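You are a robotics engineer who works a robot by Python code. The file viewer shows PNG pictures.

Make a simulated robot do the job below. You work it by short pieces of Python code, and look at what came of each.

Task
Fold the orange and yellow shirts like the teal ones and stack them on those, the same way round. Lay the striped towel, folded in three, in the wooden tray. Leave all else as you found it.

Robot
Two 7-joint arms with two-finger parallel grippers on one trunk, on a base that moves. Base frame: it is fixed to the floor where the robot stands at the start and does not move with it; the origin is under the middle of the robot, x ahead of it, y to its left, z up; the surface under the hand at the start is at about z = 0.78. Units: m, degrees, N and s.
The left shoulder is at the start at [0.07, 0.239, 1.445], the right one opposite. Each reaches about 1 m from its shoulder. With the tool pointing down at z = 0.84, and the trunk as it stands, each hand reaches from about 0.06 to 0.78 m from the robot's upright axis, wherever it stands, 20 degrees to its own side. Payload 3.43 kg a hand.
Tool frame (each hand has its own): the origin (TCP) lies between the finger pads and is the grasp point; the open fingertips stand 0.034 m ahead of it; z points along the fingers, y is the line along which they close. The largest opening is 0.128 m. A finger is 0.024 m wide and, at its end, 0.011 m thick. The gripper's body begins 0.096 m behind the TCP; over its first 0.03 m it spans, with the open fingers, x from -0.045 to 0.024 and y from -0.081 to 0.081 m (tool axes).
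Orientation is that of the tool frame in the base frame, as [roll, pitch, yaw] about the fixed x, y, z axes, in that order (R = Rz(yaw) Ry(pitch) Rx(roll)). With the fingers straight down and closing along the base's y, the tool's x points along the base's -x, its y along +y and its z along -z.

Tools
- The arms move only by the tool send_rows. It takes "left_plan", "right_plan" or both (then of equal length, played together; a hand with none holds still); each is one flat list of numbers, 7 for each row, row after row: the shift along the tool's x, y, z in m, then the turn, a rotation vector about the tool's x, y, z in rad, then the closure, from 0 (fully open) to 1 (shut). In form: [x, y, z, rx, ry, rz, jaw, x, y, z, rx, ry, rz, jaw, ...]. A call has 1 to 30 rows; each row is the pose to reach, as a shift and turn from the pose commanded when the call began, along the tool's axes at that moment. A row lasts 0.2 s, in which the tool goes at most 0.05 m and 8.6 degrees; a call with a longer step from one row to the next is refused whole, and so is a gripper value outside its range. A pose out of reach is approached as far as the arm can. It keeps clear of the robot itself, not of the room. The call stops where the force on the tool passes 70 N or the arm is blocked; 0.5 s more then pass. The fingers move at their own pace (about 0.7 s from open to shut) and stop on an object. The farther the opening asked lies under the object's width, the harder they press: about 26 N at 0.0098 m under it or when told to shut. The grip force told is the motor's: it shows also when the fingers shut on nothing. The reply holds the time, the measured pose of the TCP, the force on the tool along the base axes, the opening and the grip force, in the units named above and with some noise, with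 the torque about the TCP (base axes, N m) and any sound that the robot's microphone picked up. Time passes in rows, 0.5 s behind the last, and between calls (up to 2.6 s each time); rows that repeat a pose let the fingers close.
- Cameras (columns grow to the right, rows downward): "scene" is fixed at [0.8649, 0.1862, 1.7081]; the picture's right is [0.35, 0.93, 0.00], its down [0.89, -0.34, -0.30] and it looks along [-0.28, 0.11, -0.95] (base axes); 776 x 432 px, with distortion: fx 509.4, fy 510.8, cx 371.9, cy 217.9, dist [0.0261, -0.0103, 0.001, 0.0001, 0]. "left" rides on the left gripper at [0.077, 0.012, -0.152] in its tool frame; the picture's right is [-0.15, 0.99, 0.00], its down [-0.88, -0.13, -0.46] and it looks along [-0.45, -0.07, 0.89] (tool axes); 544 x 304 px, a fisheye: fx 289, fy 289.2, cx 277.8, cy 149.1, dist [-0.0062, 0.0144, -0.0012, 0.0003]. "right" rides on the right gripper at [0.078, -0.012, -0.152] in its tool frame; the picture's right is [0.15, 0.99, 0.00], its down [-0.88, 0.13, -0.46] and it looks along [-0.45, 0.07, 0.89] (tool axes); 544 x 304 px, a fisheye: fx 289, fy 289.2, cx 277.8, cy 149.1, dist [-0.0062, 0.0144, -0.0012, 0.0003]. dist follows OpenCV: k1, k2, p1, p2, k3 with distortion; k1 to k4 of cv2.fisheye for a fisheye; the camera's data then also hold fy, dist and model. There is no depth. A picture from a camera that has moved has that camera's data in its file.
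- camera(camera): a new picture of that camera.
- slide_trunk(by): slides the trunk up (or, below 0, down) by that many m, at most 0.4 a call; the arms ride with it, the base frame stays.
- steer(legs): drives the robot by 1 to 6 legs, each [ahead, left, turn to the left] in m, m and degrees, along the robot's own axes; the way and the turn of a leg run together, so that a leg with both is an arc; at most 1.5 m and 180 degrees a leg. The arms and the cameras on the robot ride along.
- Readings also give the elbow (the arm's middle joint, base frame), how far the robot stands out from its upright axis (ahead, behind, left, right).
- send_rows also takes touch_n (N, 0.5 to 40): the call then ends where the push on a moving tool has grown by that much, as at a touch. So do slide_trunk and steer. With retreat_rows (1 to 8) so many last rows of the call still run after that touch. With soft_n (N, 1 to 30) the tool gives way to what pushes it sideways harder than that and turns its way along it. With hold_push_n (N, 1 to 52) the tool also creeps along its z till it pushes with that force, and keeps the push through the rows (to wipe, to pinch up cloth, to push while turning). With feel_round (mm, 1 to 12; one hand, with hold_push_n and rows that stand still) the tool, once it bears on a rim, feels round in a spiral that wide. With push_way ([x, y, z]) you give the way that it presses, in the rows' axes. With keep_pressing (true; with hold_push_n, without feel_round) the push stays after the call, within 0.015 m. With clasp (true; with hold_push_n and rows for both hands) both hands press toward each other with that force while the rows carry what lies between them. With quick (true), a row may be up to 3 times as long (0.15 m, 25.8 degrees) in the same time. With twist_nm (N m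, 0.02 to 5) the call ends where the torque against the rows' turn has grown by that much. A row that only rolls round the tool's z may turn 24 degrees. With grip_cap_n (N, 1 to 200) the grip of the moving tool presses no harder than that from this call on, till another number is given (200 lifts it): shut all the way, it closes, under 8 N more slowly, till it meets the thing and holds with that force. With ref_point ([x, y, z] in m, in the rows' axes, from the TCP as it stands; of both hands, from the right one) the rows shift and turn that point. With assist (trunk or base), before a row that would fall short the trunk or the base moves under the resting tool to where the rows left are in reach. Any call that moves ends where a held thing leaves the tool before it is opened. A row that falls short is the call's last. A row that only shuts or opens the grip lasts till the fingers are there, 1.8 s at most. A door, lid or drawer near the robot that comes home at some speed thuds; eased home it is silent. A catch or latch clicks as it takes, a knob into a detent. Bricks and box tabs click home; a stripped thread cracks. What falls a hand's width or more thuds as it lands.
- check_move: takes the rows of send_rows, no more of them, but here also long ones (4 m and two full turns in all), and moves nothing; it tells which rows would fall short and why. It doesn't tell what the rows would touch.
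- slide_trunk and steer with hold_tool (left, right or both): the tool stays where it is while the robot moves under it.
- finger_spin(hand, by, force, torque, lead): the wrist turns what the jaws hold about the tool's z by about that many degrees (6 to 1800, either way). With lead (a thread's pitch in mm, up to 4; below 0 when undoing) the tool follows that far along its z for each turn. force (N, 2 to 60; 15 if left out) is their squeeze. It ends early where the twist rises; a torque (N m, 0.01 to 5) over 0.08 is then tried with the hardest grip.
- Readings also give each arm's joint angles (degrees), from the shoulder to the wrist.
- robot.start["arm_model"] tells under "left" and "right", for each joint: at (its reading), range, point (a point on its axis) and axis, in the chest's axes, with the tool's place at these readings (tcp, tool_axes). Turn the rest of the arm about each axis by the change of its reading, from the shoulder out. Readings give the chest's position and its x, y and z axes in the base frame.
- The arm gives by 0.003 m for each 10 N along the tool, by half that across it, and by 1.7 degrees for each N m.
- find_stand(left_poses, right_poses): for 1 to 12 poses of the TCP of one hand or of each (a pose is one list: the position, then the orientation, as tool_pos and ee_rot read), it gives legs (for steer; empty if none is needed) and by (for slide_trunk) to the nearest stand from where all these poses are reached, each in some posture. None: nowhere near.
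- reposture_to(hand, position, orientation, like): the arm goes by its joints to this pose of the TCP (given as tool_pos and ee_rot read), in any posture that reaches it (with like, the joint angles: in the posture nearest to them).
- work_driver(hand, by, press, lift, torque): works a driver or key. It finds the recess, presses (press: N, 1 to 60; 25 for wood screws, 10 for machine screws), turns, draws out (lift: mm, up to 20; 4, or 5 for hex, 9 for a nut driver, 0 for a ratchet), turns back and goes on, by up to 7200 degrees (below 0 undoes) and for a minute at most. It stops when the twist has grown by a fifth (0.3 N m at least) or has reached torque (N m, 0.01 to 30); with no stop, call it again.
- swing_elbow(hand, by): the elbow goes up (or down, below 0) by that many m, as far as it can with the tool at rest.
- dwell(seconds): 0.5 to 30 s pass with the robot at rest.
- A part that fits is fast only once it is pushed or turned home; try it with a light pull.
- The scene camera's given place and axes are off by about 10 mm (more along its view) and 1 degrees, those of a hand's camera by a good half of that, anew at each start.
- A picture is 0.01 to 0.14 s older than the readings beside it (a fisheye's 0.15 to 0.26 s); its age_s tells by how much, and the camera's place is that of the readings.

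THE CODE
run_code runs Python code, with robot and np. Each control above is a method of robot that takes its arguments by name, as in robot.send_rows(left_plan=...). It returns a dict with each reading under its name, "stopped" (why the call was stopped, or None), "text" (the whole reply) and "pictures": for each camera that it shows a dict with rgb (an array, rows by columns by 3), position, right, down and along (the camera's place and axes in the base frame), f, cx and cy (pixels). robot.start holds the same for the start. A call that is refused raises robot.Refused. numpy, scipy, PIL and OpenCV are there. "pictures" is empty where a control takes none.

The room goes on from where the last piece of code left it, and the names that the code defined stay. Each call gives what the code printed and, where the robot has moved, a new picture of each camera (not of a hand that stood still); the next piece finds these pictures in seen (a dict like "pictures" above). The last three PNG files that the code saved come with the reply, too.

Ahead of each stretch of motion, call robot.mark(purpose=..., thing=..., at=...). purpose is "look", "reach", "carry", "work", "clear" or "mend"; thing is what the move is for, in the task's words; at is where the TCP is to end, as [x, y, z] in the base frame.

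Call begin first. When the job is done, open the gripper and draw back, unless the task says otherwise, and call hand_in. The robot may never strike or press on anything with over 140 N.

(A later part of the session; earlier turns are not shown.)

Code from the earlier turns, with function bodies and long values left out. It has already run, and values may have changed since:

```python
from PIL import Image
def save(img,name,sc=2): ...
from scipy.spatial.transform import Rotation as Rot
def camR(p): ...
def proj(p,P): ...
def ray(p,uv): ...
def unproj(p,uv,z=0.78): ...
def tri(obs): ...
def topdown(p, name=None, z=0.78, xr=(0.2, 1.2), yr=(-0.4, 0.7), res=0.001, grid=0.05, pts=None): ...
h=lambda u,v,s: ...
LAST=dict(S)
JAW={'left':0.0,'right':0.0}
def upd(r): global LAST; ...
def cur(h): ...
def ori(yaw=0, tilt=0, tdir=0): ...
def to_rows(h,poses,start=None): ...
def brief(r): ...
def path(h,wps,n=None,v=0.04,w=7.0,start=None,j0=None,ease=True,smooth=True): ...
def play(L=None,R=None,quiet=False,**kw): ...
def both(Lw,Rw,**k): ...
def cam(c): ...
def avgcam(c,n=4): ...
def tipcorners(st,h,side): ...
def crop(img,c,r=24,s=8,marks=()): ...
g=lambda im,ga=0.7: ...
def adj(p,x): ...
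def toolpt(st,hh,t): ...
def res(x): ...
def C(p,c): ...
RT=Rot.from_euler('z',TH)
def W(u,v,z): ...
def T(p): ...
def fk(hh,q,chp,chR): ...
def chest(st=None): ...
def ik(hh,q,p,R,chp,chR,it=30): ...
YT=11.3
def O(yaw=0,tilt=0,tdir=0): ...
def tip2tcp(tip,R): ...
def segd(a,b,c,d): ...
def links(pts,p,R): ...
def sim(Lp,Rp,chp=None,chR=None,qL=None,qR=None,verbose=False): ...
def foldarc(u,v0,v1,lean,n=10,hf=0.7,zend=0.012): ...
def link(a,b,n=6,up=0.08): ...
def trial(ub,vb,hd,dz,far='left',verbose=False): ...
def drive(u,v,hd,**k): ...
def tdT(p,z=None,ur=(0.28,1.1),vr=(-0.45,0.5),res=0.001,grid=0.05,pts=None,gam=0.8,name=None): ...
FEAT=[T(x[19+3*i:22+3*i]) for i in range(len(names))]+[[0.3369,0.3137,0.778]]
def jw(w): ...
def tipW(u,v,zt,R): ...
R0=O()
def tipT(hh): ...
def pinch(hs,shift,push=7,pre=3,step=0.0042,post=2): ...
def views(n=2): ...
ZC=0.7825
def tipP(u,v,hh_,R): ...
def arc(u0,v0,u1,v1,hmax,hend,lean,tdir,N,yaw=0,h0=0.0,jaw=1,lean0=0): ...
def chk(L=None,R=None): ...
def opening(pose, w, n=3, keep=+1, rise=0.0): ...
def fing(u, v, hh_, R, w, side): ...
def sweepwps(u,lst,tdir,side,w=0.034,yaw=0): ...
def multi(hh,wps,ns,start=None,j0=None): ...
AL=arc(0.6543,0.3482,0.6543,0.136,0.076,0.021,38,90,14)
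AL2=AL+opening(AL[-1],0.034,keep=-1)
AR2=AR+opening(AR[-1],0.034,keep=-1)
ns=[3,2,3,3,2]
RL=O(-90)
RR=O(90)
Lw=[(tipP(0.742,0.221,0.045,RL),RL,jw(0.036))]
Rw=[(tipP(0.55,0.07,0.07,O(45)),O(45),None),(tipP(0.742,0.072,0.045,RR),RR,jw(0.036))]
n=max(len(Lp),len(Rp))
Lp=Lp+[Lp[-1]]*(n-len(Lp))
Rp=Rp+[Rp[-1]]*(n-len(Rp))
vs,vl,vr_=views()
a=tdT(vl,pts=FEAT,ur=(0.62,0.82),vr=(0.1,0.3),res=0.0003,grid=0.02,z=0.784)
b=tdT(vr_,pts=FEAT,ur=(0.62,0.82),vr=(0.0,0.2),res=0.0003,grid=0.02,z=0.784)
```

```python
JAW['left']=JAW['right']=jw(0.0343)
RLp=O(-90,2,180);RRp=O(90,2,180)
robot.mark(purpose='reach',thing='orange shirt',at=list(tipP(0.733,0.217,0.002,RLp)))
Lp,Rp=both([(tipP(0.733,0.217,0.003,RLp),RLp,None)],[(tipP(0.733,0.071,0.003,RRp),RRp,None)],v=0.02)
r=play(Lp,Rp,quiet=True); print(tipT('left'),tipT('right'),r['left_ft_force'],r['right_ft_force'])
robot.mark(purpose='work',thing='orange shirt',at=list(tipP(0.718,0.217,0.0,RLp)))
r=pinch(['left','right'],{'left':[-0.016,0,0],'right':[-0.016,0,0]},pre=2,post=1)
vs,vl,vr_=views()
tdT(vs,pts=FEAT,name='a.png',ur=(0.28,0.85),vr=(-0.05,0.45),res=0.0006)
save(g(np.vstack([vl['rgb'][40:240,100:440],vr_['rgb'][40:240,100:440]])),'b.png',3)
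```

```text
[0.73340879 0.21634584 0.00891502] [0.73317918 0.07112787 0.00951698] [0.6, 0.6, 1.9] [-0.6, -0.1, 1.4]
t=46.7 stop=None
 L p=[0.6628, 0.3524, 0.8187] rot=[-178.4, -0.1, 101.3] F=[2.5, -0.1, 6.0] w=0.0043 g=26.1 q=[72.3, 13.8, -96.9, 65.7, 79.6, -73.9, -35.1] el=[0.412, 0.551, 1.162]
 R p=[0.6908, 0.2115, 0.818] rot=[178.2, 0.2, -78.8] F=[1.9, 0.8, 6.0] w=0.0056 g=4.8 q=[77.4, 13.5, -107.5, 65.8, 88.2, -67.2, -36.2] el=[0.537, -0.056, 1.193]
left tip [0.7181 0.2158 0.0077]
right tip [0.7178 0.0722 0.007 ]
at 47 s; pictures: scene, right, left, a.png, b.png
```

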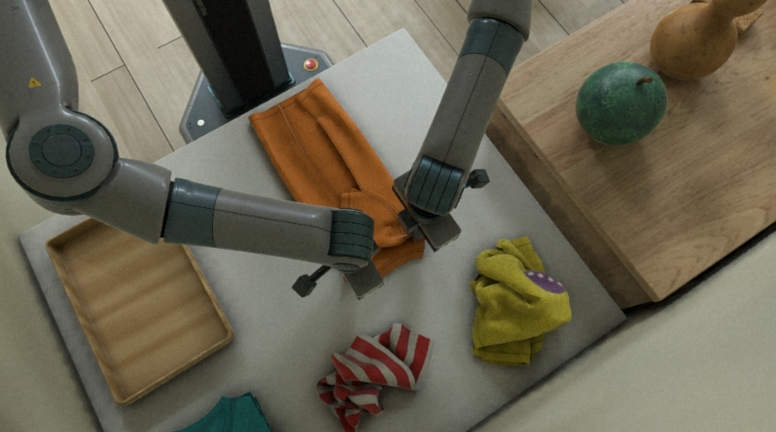

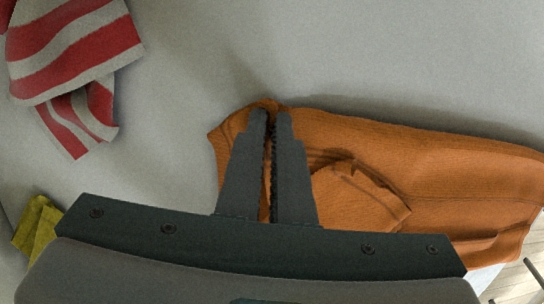

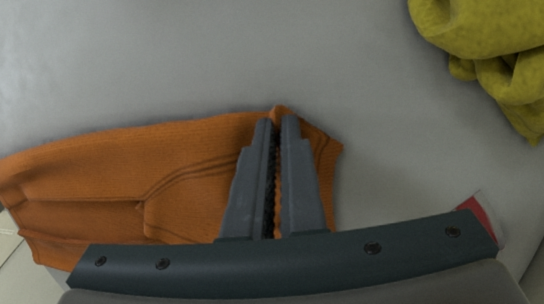

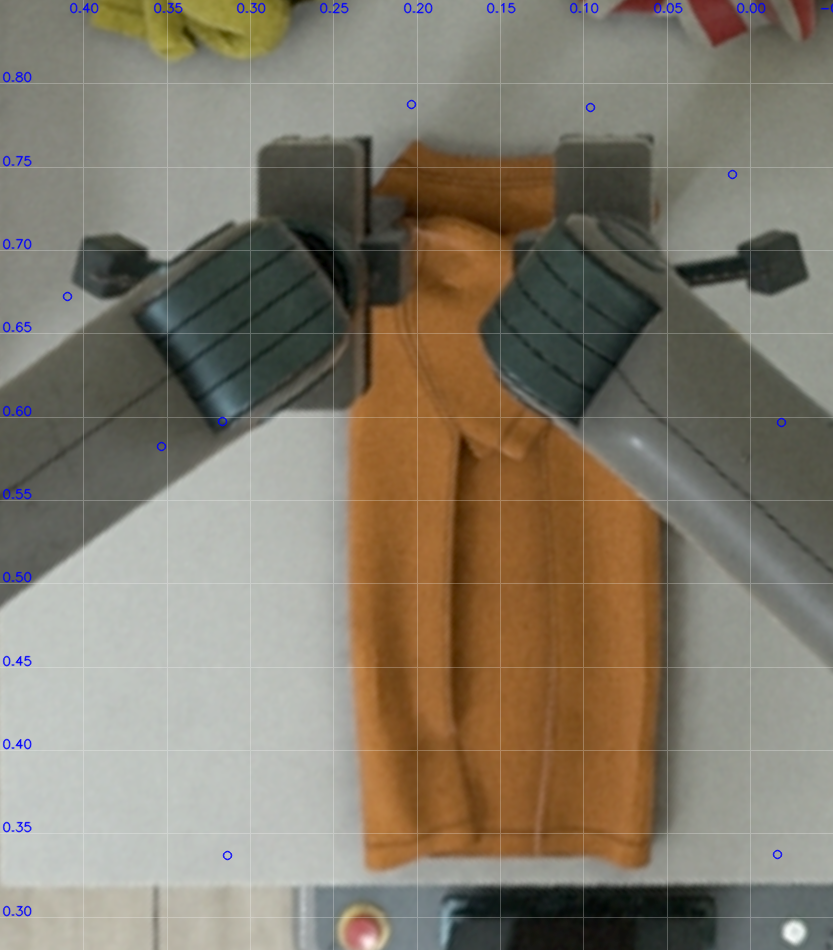

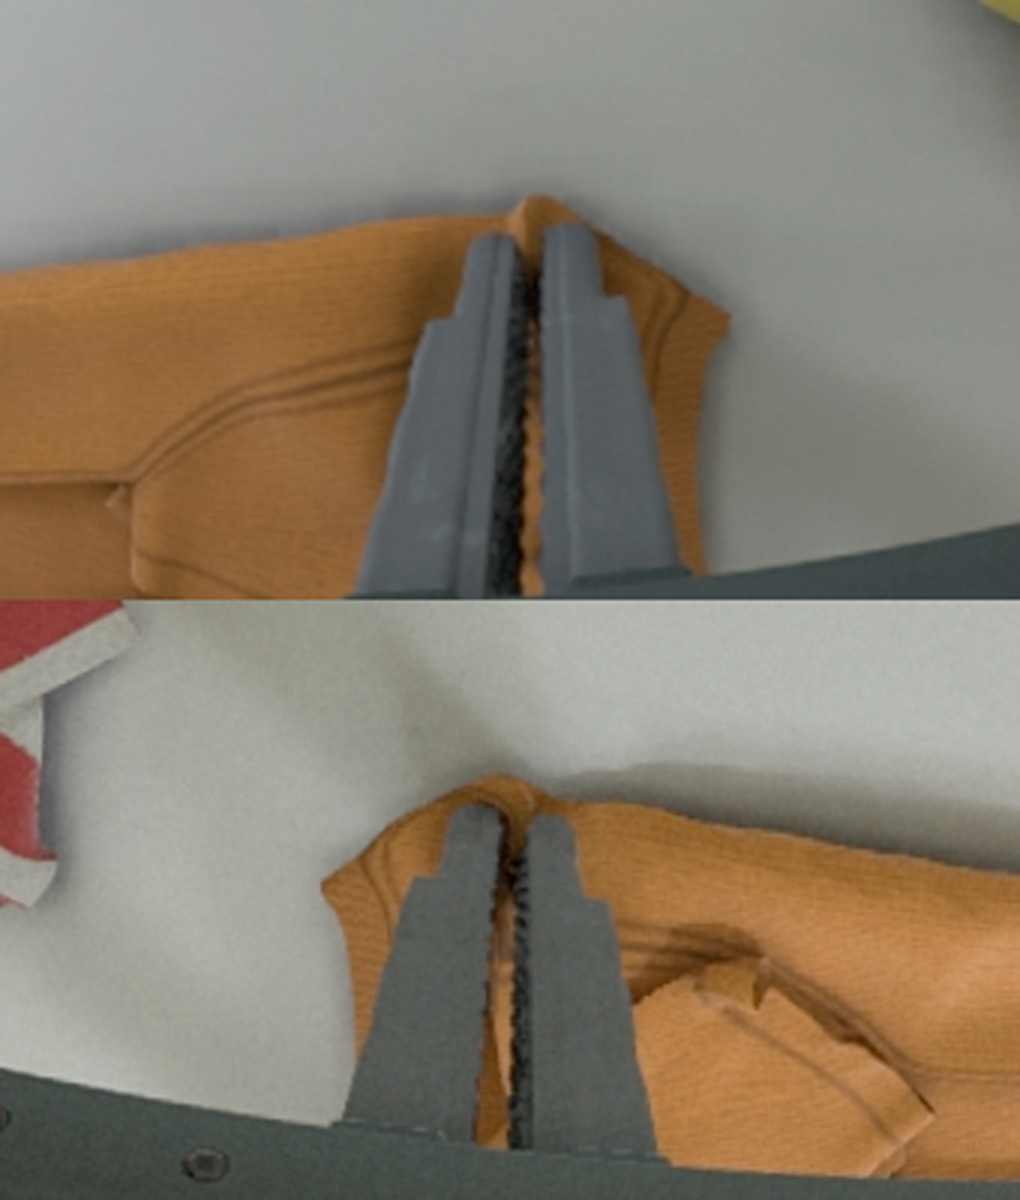

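```python
AL=arc(0.718,0.2165,0.385,0.2165,0.135,0.022,40,0,18,yaw=-90,h0=0.002,lean0=-2)
AR=arc(0.718,0.0715,0.385,0.0715,0.135,0.022,40,0,18,yaw=90,h0=0.002,lean0=-2)
print(AL[-1][1].apply([0,1,0]),AR[-1][1].apply([0,1,0]))
chk(AL,AR); print(sim(AL,AR)[0])
robot.mark(purpose='work',thing='orange shirt',at=list(AL[-1][0]))
r=play(AL[:9],AR[:9])
vs,vl,vr_=views()
save(vs['rgb'][30:340,180:520],'a.png',3)
save(g(np.vstack([vl['rgb'],vr_['rgb']])),'b.png',2)
```

```text
[0.75119441 0.15010345 0.64278761] [-0.75119441 -0.15010345 -0.64278761]
right hand would fall short: row 13, 14, 15 (row 13: joint 4 at its end (1 is at the shoulder); short by 0.015 m and 1.0 degrees; another posture of the arm reaches the last pose; with assist the robot looks for a place from which the rows are in reach)
{'eL': 0.008, 'eR': 0.015, 'gap': 0.034, 'wall': 0.122, 'back': 0.257, 'lim': 1.0, 'body': 0.011}
t=49.0 stop=None
 L p=[0.4872, 0.3191, 0.9595] rot=[161.3, 0.1, 101.4] F=[1.5, 0.7, -0.1] w=0.0040 g=25.7 q=[81.2, 26.4, -99.9, 127.2, 56.8, -88.4, 14.2] el=[0.386, 0.638, 1.229]
 R p=[0.5164, 0.1755, 0.9594] rot=[-161.3, 0.2, -78.7] F=[0.7, 0.8, 1.4] w=0.0050 g=3.7 q=[91.0, 25.7, -111.4, 127.8, 58.6, -78.0, 18.1] el=[0.541, -0.145, 1.29]
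at 49 s; pictures: scene, right, left, a.png, b.png
```

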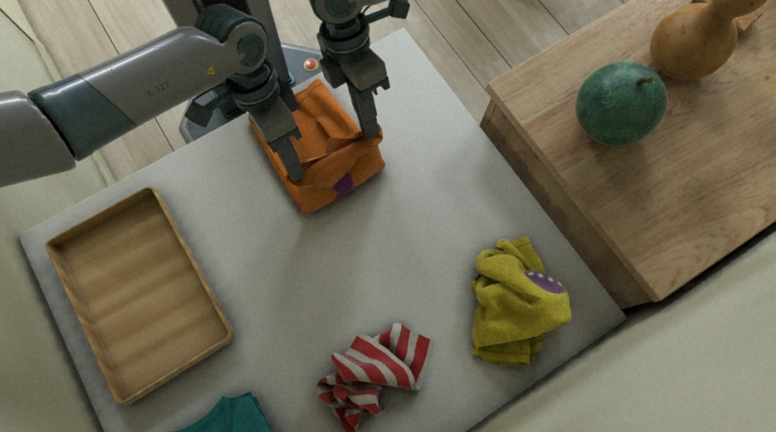

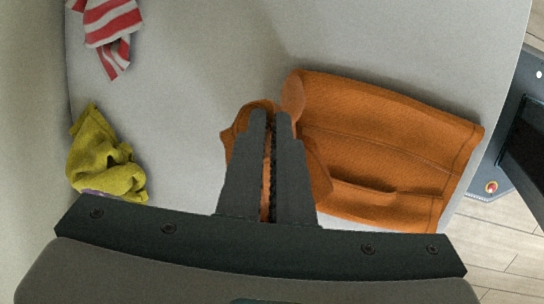

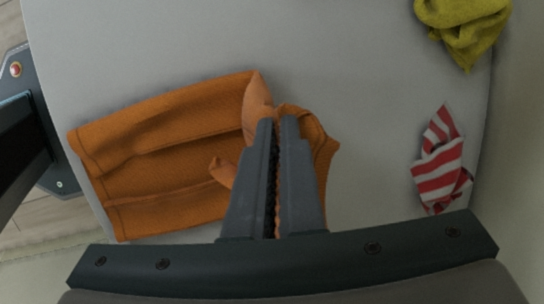

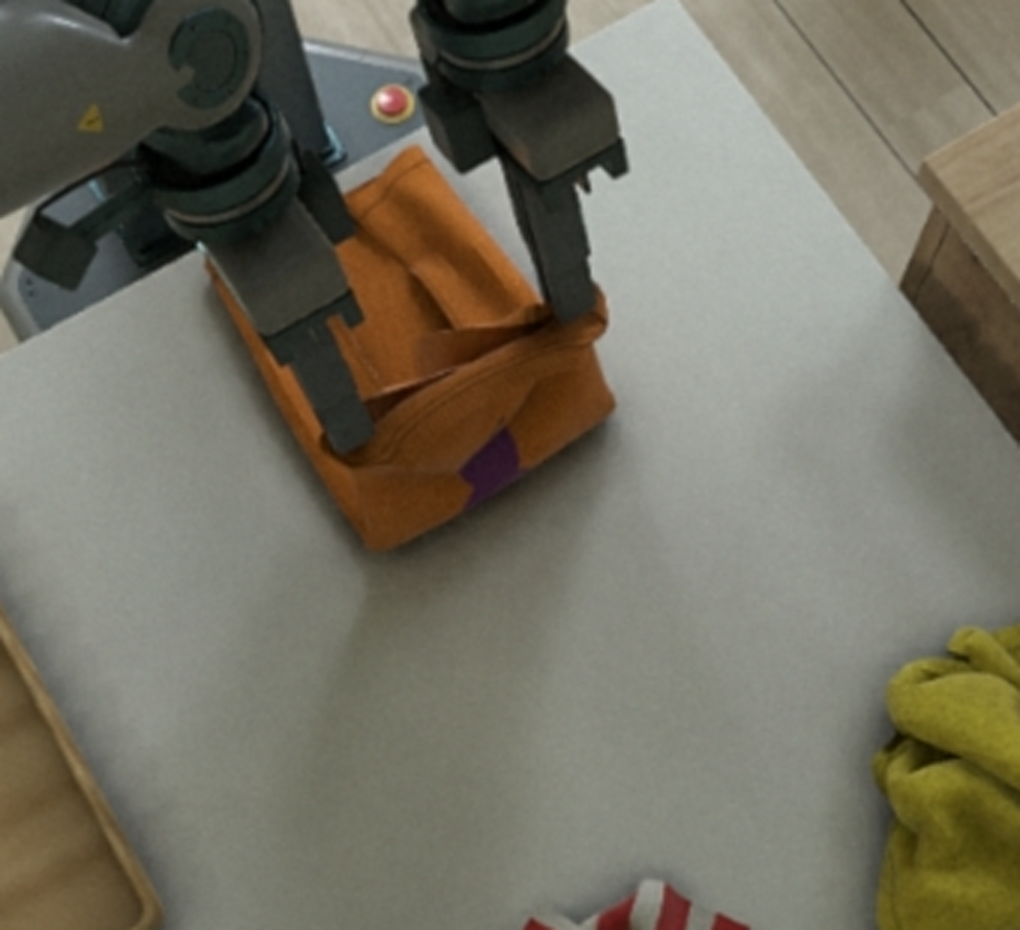

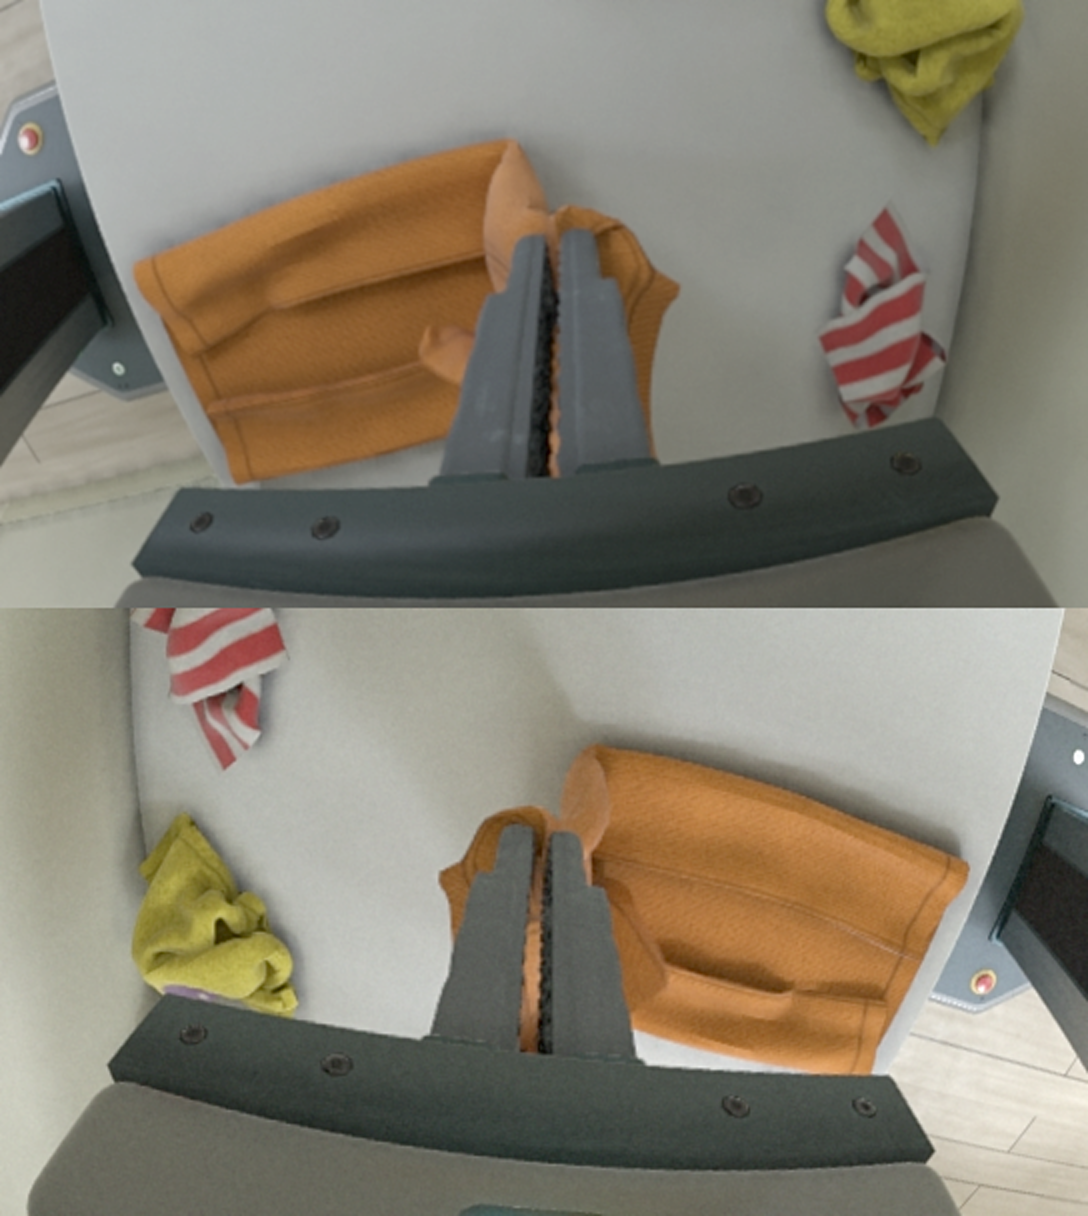

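```python
def tipofpose(ps): return T(ps[0]+ps[1].apply([0,0,0.034]))-[0,0,ZC]
tips=[tipofpose(ps) for ps in AL[9:]]
print(np.round(tips,3))
leans=[19,19,20,21,23,26,30,35,40]
hs=[0.14,0.128,0.11,0.09,0.072,0.055,0.04,0.029,0.022]
AL2=[(tipP(t[0],0.2165,hh_,O(-90,l,0)),O(-90,l,0),1) for t,l,hh_ in zip(tips,leans,hs)]
AR2=[(tipP(t[0],0.0715,hh_,O(90,l,0)),O(90,l,0),1) for t,l,hh_ in zip(tips,leans,hs)]
AL2+=opening(AL2[-1],0.036,keep=-1);AR2+=opening(AR2[-1],0.036,keep=1)
chk(AL2,AR2); print(sim(AL2,AR2,verbose=True)[0])
```

```text
[[0.519 0.216 0.145]
 [0.489 0.216 0.137]
 [0.462 0.216 0.124]
 [0.438 0.216 0.108]
 [0.419 0.216 0.089]
 [0.405 0.216 0.069]
 [0.395 0.217 0.051]
 [0.389 0.216 0.035]
 [0.385 0.216 0.022]]
every row is in reach
0 gap 0.045 [  80.   26. -101.  131.   55.  -91.   18.] [0.5  0.54 1.22] [  90.   24. -112.  132.   56.  -81.   23.] [ 0.51 -0.24  1.28]
1 gap 0.045 [  78.   25. -103.  135.   52.  -93.   23.] [0.5  0.54 1.2 ] [  88.   23. -113.  135.   53.  -83.   28.] [ 0.51 -0.23  1.26]
2 gap 0.045 [  75.   23. -105.  138.   47.  -96.   28.] [0.5  0.53 1.18] [  84.   21. -116.  138.   48.  -87.   33.] [ 0.51 -0.22  1.24]
3 gap 0.045 [  72.   22. -109.  140.   42.  -98.   31.] [0.5  0.52 1.16] [  81.   20. -118.  140.   43.  -90.   37.] [ 0.51 -0.21  1.21]
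4 gap 0.045 [  69.   20. -113.  141.   36. -101.   35.] [0.49 0.5  1.13] [  77.   18. -122.  141.   37.  -95.   41.] [ 0.51 -0.2   1.18]
5 gap 0.045 [  66.   17. -117.  141.   29. -105.   38.] [0.49 0.49 1.11] [  73.   15. -125.  142.   30.  -99.   45.] [ 0.5  -0.18  1.16]
6 gap 0.045 [  64.   15. -123.  140.   22. -108.   42.] [0.48 0.47 1.1 ] [  70.   13. -130.  141.   23. -104.   48.] [ 0.49 -0.16  1.13]
7 gap 0.045 [  64.   10. -131.  139.   17. -112.   49.] [0.48 0.44 1.09] [  67.    9. -135.  140.   17. -110.   52.] [ 0.49 -0.14  1.11]
8 gap 0.045 [  68.    1. -142.  138.   18. -114.   63.] [0.5  0.37 1.11] [  67.    4. -142.  139.   15. -114.   59.] [ 0.49 -0.1   1.1 ]
9 gap 0.045 [  68.    2. -141.  138.   18. -114.   61.] [0.5  0.38 1.11] [  67.    5. -140.  139.   15. -114.   58.] [ 0.49 -0.11  1.1 ]
10 gap 0.045 [  68.    3. -139.  138.   17. -114.   60.] [0.5  0.39 1.11] [  67.    6. -139.  139.   14. -114.   56.] [ 0.49 -0.11  1.11]
11 gap 0.045 [  68.    4. -138.  138.   17. -114.   58.] [0.5  0.4  1.11] [  67.    7. -138.  139.   14. -114.   54.] [ 0.49 -0.12  1.11]
{'eL': 0.0, 'eR': 0.0, 'gap': 0.045, 'wall': 0.128, 'back': 0.491, 'lim': 1.0, 'body': 0.011}
at 50 s; pictures: scene
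```

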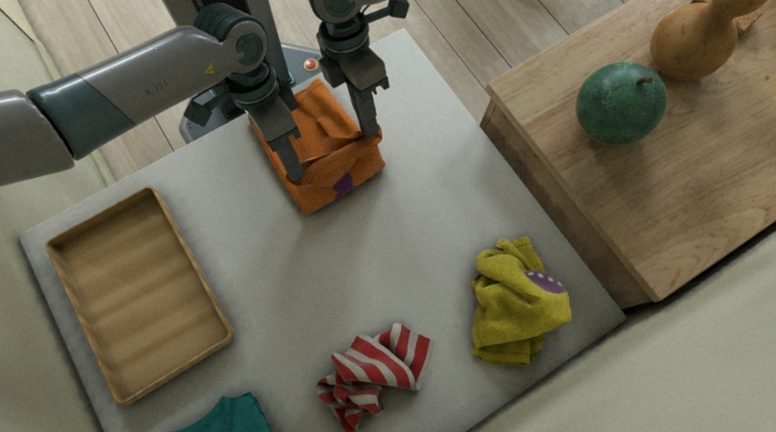

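```python
leans=[19,19,20,21,23,26,29,32,35]
AL2=[(tipP(t[0],0.2165,hh_,O(-90,l,0)),O(-90,l,0),1) for t,l,hh_ in zip(tips,leans,hs)]
AR2=[(tipP(t[0],0.0715,hh_,O(90,l,0)),O(90,l,0),1) for t,l,hh_ in zip(tips,leans,hs)]
AL2+=opening(AL2[-1],0.036,keep=-1);AR2+=opening(AR2[-1],0.036,keep=1)
r=play(AL2,AR2)
vs,vl,vr_=views()
tdT(vs,name='a.png',ur=(0.25,0.65),vr=(-0.05,0.35),res=0.0004,z=0.79)
save(g(np.vstack([vl['rgb'][20:240,80:460],vr_['rgb'][20:240,80:460]])),'b.png',3)
```

```text
t=53.1 stop=None
 L p=[0.3298, 0.2867, 0.8426] rot=[145.0, -0.2, 101.4] F=[0.1, 1.2, 0.1] w=0.0356 g=0.1 q=[60.4, 13.5, -124.9, 139.0, 14.8, -113.4, 41.2] el=[0.368, 0.546, 1.071]
 R p=[0.3582, 0.1446, 0.8426] rot=[-145.0, -0.2, -78.7] F=[0.7, 0.9, 1.8] w=0.0356 g=0.1 q=[66.6, 11.4, -132.5, 140.3, 16.6, -109.7, 48.6] el=[0.505, -0.053, 1.107]
at 53 s; pictures: scene, right, left, a.png, b.png
```

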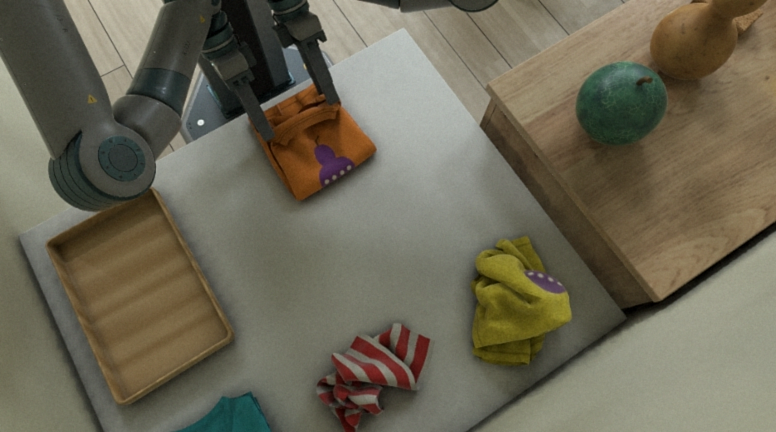

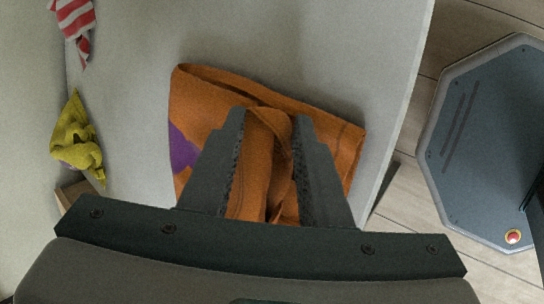

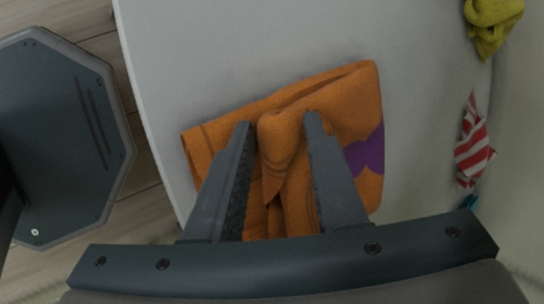

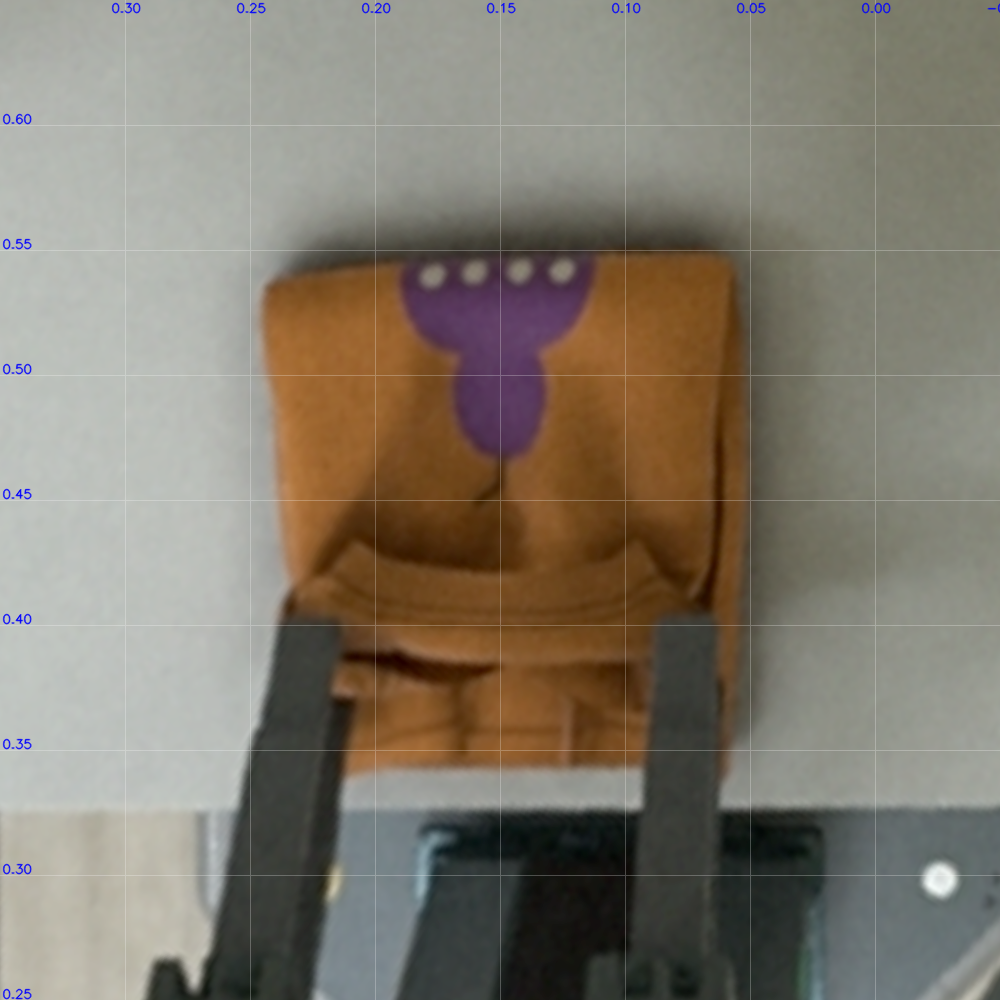

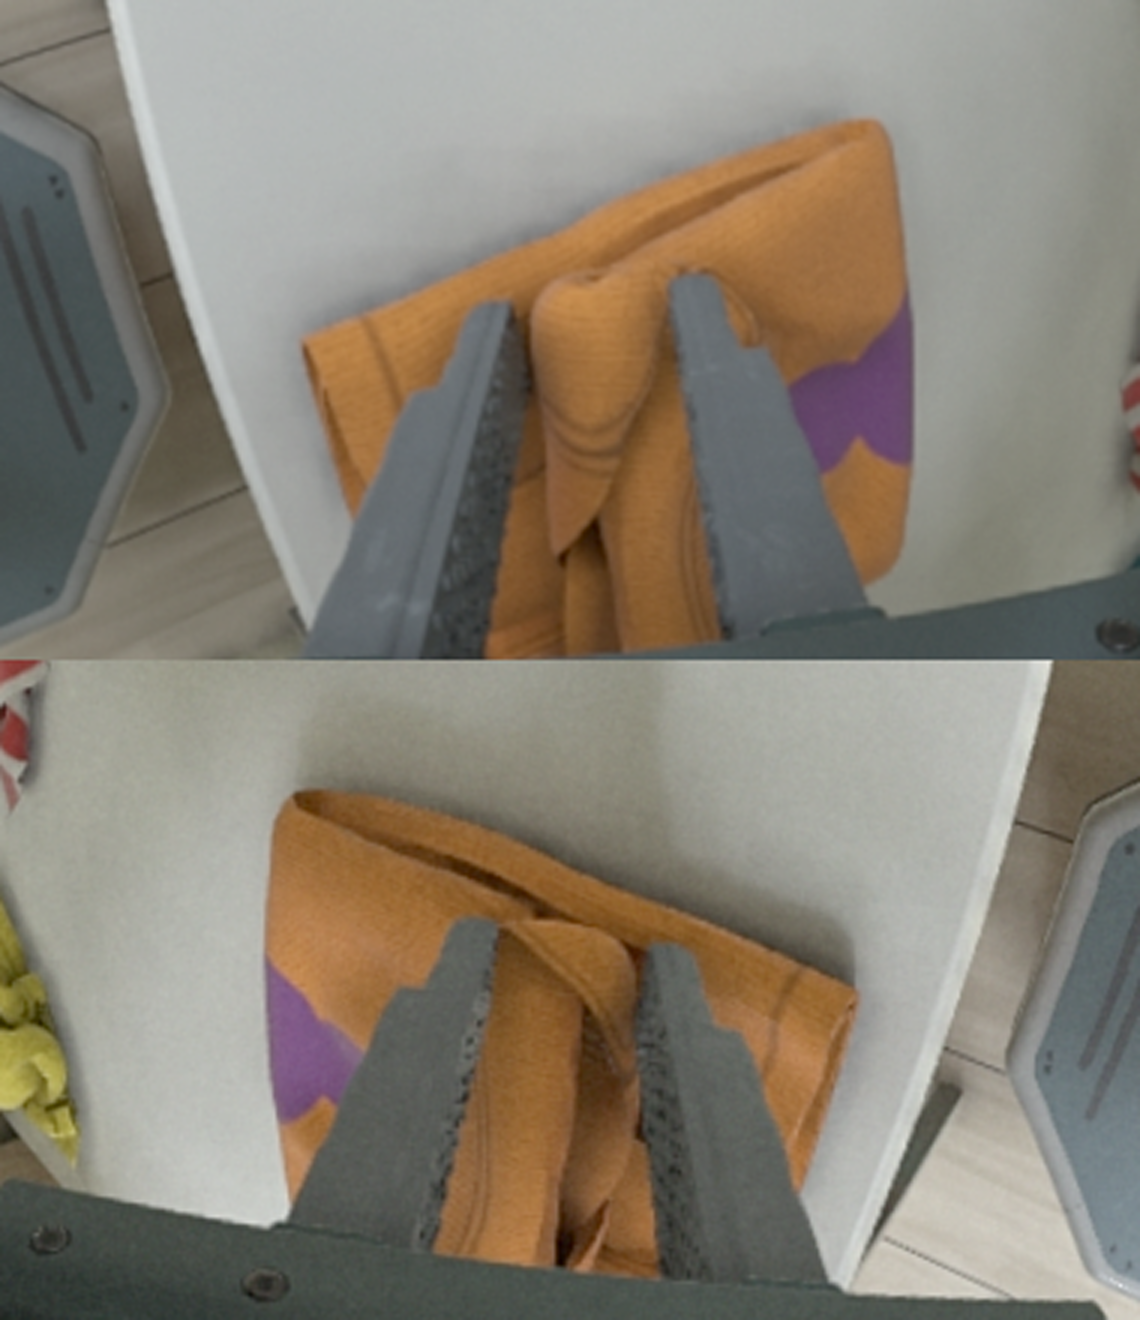

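```python
def fromtd(p,u,v,z): return proj(p,W(u,v,z))
def triT(obs):
    X,e=tri(obs); X=T(X); return (X-[0,0,ZC]).round(4),e
print(triT([(vs,fromtd(vs,0.508,0.166,0.79)),(vl,(365,140.7))]))
print(triT([(vs,fromtd(vs,0.508,0.134,0.79)),(vl,(366.7,165))]))
print(triT([(vs,fromtd(vs,0.536,0.244,0.79)),(vl,(80+880/3,20+122/3))]))
print(triT([(vs,fromtd(vs,0.547,0.058,0.79)),(vr_,(80+285/3,20+(800-660)/3))]))
ms=[W(0.433,0.208,0.79),W(0.434,0.095,0.79)]
t=[]
for p_,m in((vl,ms[0]),(vr_,ms[1])):
    d=(m-vs['position']);d/=d[2]
    mk=[proj(p_,m+d*(z-0.79)) for z in ZC+np.array([0.01,0.02,0.03,0.04,0.05])]
    t.append(crop(p_['rgb'],mk[2],r=45,s=7,marks=mk))
Image.fromarray(np.hstack(t)).save('a.png'); save(g(vs['rgb'][70:210,235:390]),'b.png',7)
```

```text
(array([0.5112, 0.1629, 0.0176]), [array([-0.9,  0. ]), array([ 0.4, -1.5])])
(array([0.5122, 0.1321, 0.0186]), [array([-0.3, -0. ]), array([ 0.1, -0.4])])
(array([0.5371, 0.2415, 0.0114]), [array([-0.7,  0.2]), array([ 0.3, -1.4])])
(array([0.5469, 0.0589, 0.0079]), [array([ 0.4, -0.3]), array([ 0. , -0.9])])
at 53 s; pictures: a.png, b.png
```

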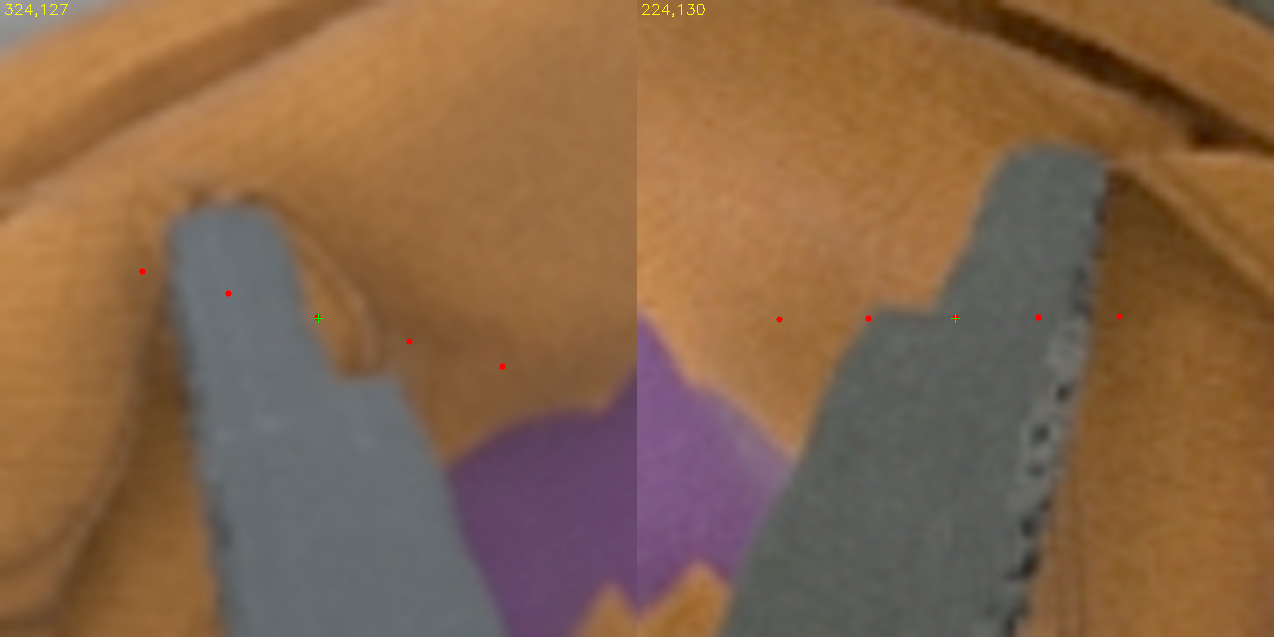

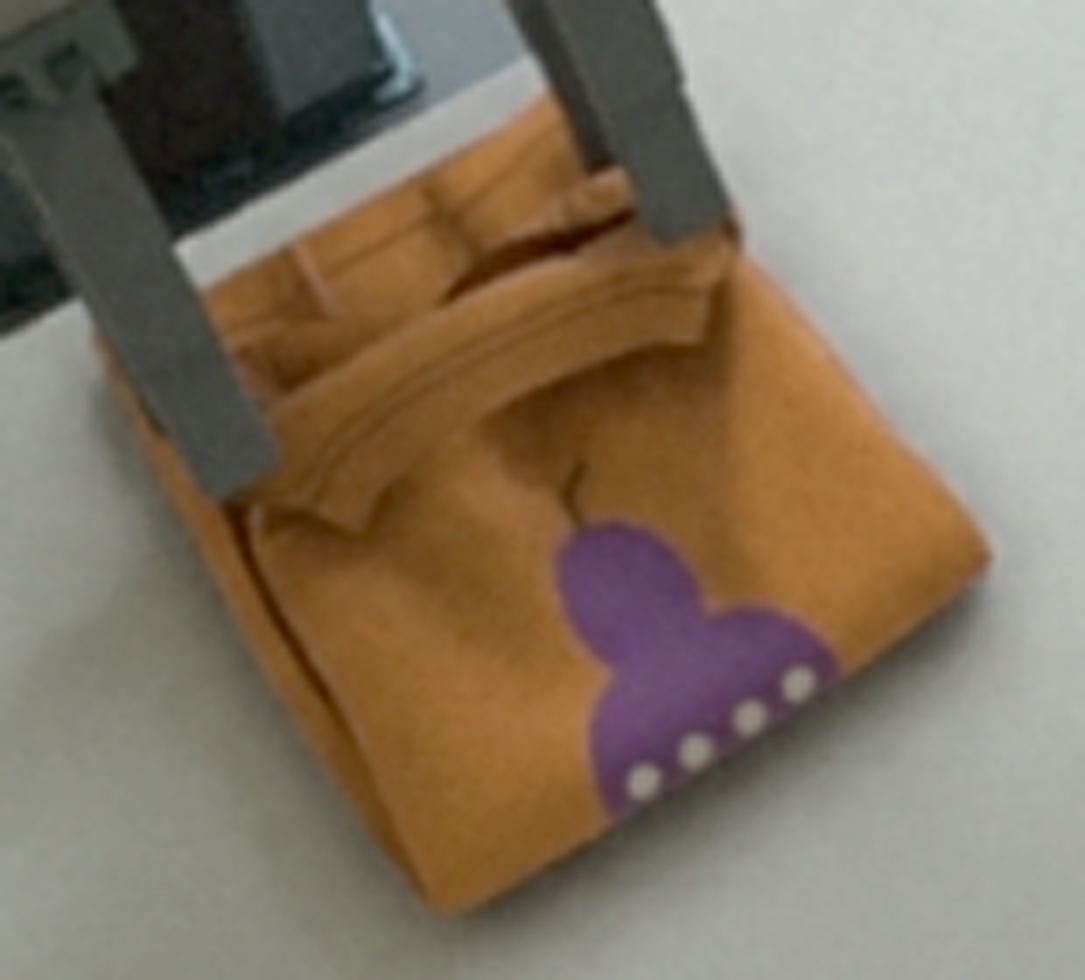

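```python
def sw(lst,v,yaw,side):
    return [(fing(u,v+dv,hh_,O(yaw,ln,0),w_,side),O(yaw,ln,0),jw(w_)) for u,dv,hh_,ln,w_ in lst]
base_=[(0.45,0.5,0.052,22,0.075),(0.468,1,0.033,7,0.09),(0.466,1,0.020,0,0.09),(0.40,1,0.021,0,0.08),(0.335,1,0.021,0,0.06),(0.318,1,0.04,0,0.05)]
Lw=sw([(u,-0.006*k,hh_,ln,w_) for u,k,hh_,ln,w_ in base_],0.2165,-90,1)
Rw=sw([(u,0.007*k,hh_,ln,w_) for u,k,hh_,ln,w_ in base_],0.0715,90,-1)
ns=[3,2,2,4,4,2]
Lp=multi('left',Lw,ns);Rp=multi('right',Rw,ns)
chk(Lp,Rp); print(sim(Lp,Rp)[0])
robot.mark(purpose='work',thing='orange shirt',at=list(Lw[-1][0]))
r=play(Lp,Rp)
vs,vl,vr_=views()
tdT(vs,name='a.png',ur=(0.25,0.65),vr=(-0.05,0.35),res=0.0004,z=0.79)
save(g(np.vstack([vl['rgb'][20:240,120:500],vr_['rgb'][20:240,40:420]])),'b.png',3)
```

```text
every row is in reach
{'eL': 0.0, 'eR': 0.0, 'gap': 0.032, 'wall': 0.127, 'back': 0.519, 'lim': 2.219, 'body': 0.051}
t=57.1 stop=None
 L p=[0.2462, 0.2645, 0.856] rot=[179.8, 0.3, 101.4] F=[0.6, 0.7, 0.0] w=0.0502 g=0.0 q=[63.2, 18.2, -111.6, 141.6, 50.7, -92.9, 38.1] el=[0.371, 0.578, 1.096]
 R p=[0.2724, 0.1344, 0.8564] rot=[-179.8, 0.2, -79.0] F=[0.2, -0.3, -0.1] w=0.0505 g=0.1 q=[71.9, 16.3, -120.9, 142.8, 50.3, -84.2, 43.2] el=[0.523, -0.082, 1.149]
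at 57 s; pictures: scene, right, left, a.png, b.png
```

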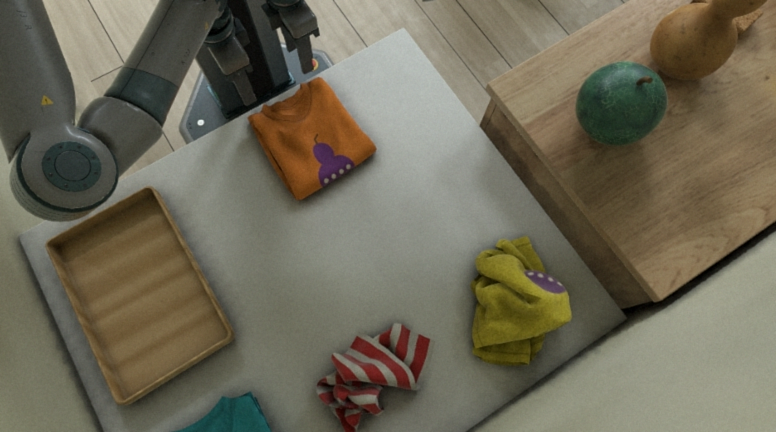

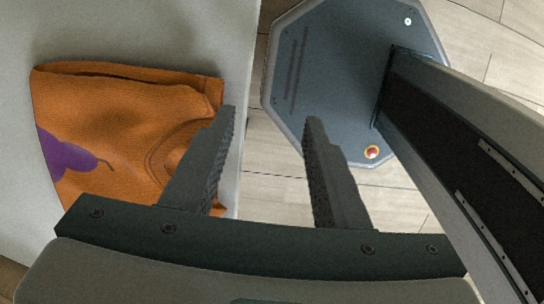

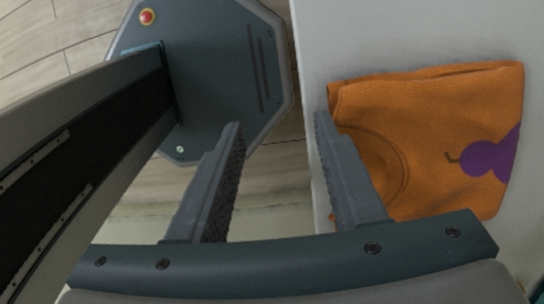

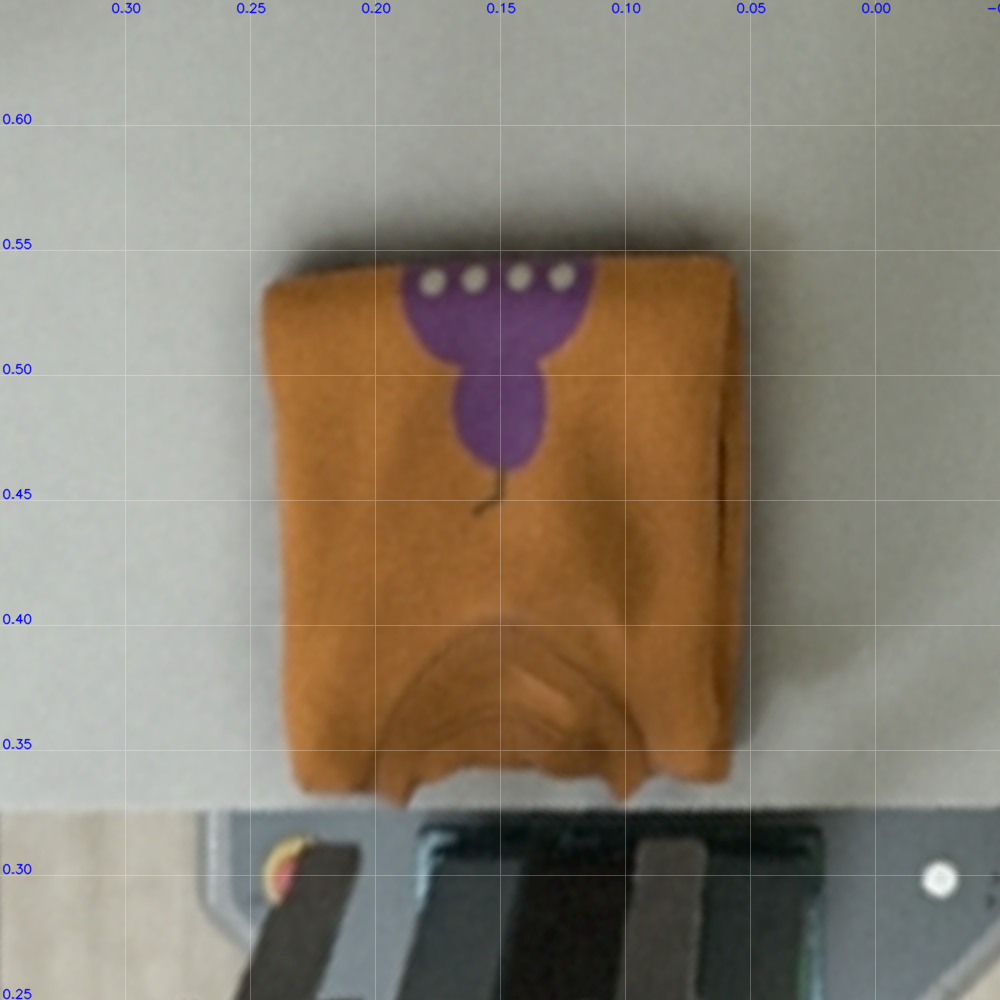

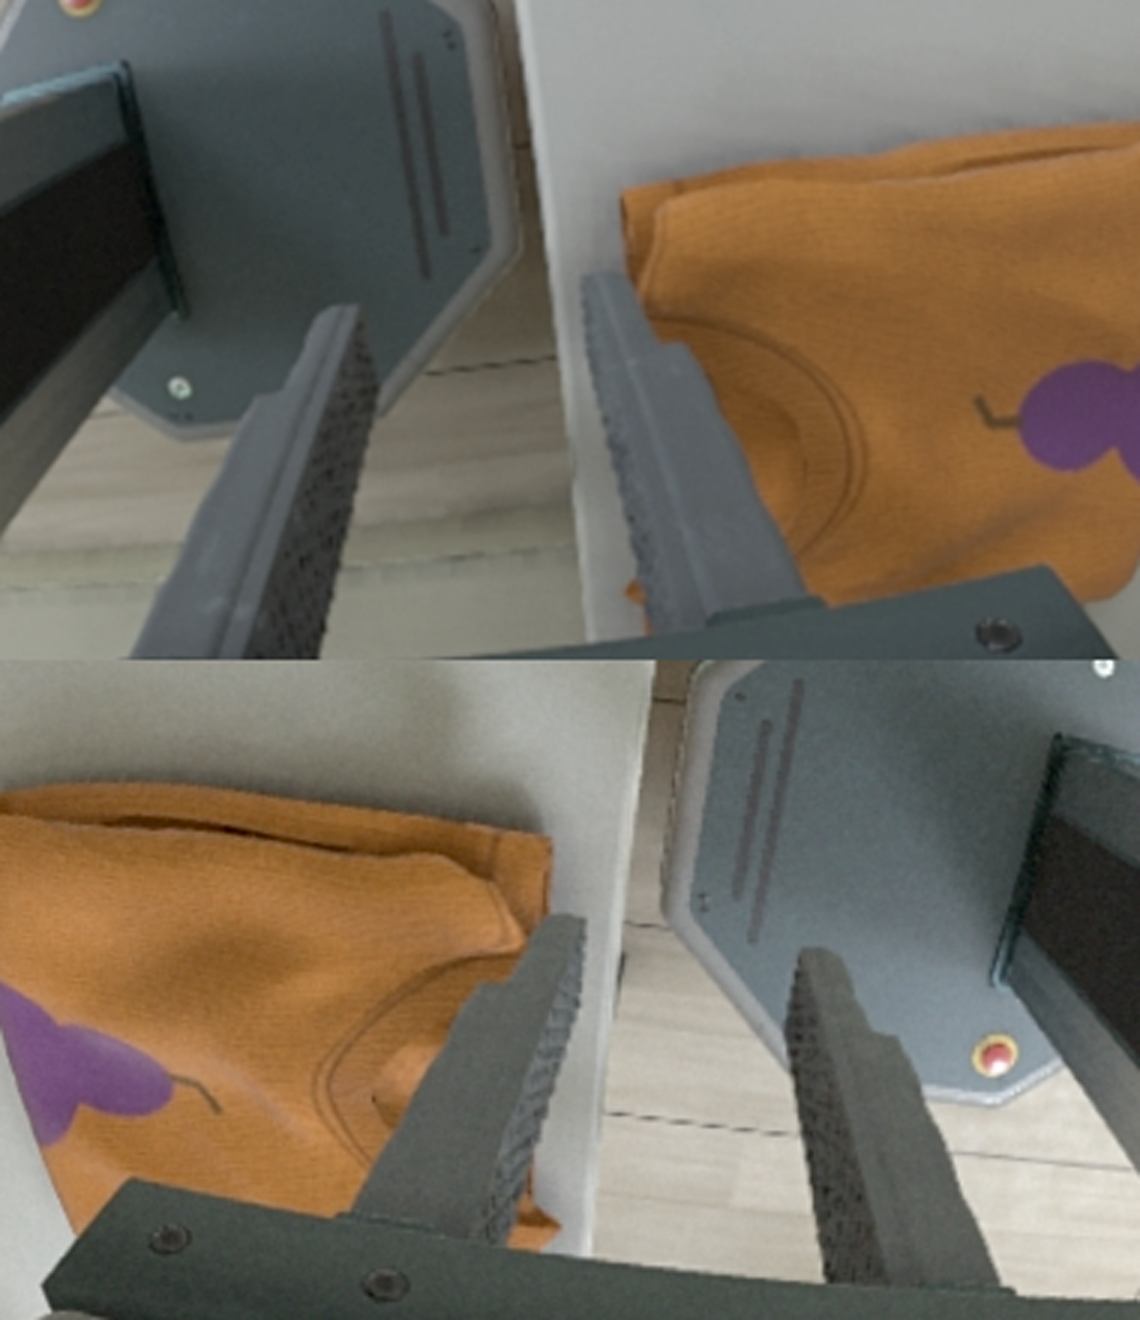

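```python
print('lower L',triT([(vs,fromtd(vs,0.337,0.23,0.79)),(vl,(120+622/3,20+190/3))]))
print('lower R',triT([(vs,fromtd(vs,0.339,0.059,0.79)),(vr_,(40+552/3,20+(838-660)/3))]))
a=tdT(vl,ur=(0.28,0.46),vr=(0.12,0.28),res=0.00025,grid=0.02,z=0.785)
b=tdT(vr_,ur=(0.28,0.46),vr=(0.02,0.18),res=0.00025,grid=0.02,z=0.785)
Image.fromarray(np.hstack([a,b])).save('a.png')
def OL(yaw,fwd,left):
    # fingers lean forward by fwd; the hand (wrist) leans to the left by 'left'
    return Rot.from_rotvec(RT.apply([-np.radians(left),0,0]))*O(yaw,fwd,0)
print(T(OL(90,20,12).apply([0,0,1])))
for ub,vb,hd,dz in [(0.15,0.03,-12,-0.1),(0.15,0.0,-12,-0.1),(0.17,0.05,-15,-0.1),(0.12,0.0,-10,-0.15),(0.15,0.03,-20,-0.15),(0.15,0.03,-12,-0.15)]:
    chp=W(ub,vb,1.4446+dz); chR=Rot.from_euler('z',YT+hd,degrees=True).as_matrix()
    st={hh:fk(hh,LAST[hh+'_joint angles'],chp,chR) for hh in('left','right')}
    pl={}
    for hh,yaw,v_,lf in(('left',-90,-0.197,22),('right',90,-0.343,12)):
        s0=(st[hh][0],Rot.from_matrix(st[hh][1]))
        pl[hh]=path(hh,[(tipP(0.7,v_+0.05,0.25,OL(yaw,20,lf)),OL(yaw,20,lf),1),(tipP(0.98,v_,0.22,OL(yaw,35,lf)),OL(yaw,35,lf),1),(tipP(0.85,v_,0.04,OL(yaw,20,lf)),OL(yaw,20,lf),1)],start=s0,n=26)
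    o,q=sim(pl['left'][:10],pl['right'][:10],chp,chR); o2,q=sim(pl['left'][10:],pl['right'][10:],chp,chR,q['left'],q['right'])
    print((ub,vb,hd,dz),'\n ',o,'\n ',o2)
```

```text
lower L (array([0.3355, 0.2309, 0.0046]), [array([0.2, 0. ]), array([-0.2,  0.4])])
lower R (array([ 3.345e-01,  5.930e-02, -1.000e-04]), [array([-0.,  0.]), array([-0., -0.])])
[ 0.34202014 -0.19537308 -0.91915808]
(0.15, 0.03, -12, -0.1) 
  {'eL': 0.0, 'eR': 0.012, 'gap': 0.036, 'wall': -0.153, 'back': 0.315, 'lim': 1.0, 'body': 0.057} 
  {'eL': 0.0, 'eR': 0.0, 'gap': 0.064, 'wall': -0.15, 'back': 0.064, 'lim': 21.767, 'body': 0.293}
(0.15, 0.0, -12, -0.1) 
  {'eL': 0.0, 'eR': 0.008, 'gap': 0.036, 'wall': -0.162, 'back': 0.317, 'lim': 1.0, 'body': 0.058} 
  {'eL': 0.0, 'eR': 0.0, 'gap': 0.064, 'wall': -0.158, 'back': 0.063, 'lim': 22.741, 'body': 0.294}
(0.17, 0.05, -15, -0.1) 
  {'eL': 0.0, 'eR': 0.013, 'gap': 0.036, 'wall': -0.149, 'back': 0.284, 'lim': 1.0, 'body': 0.057} 
  {'eL': 0.0, 'eR': 0.0, 'gap': 0.063, 'wall': -0.144, 'back': 0.063, 'lim': 21.245, 'body': 0.282}
(0.12, 0.0, -10, -0.15) 
  {'eL': 0.0, 'eR': 0.016, 'gap': 0.036, 'wall': -0.163, 'back': 0.351, 'lim': 1.0, 'body': 0.057} 
  {'eL': 0.0, 'eR': 0.0, 'gap': 0.064, 'wall': -0.161, 'back': 0.064, 'lim': 22.396, 'body': 0.303}
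(0.15, 0.03, -20, -0.15) 
  {'eL': 0.001, 'eR': 0.009, 'gap': 0.036, 'wall': -0.151, 'back': 0.281, 'lim': 1.0, 'body': 0.058} 
  {'eL': 0.0, 'eR': 0.0, 'gap': 0.062, 'wall': -0.145, 'back': 0.064, 'lim': 19.103, 'body': 0.289}
(0.15, 0.03, -12, -0.15) 
  {'eL': 0.0, 'eR': 0.024, 'gap': 0.035, 'wall': -0.159, 'back': 0.311, 'lim': 1.0, 'body': 0.056} 
  {'eL': 0.0, 'eR': 0.0, 'gap': 0.064, 'wall': -0.157, 'back': 0.064, 'lim': 19.415, 'body': 0.284}
at 57 s; pictures: a.png
```

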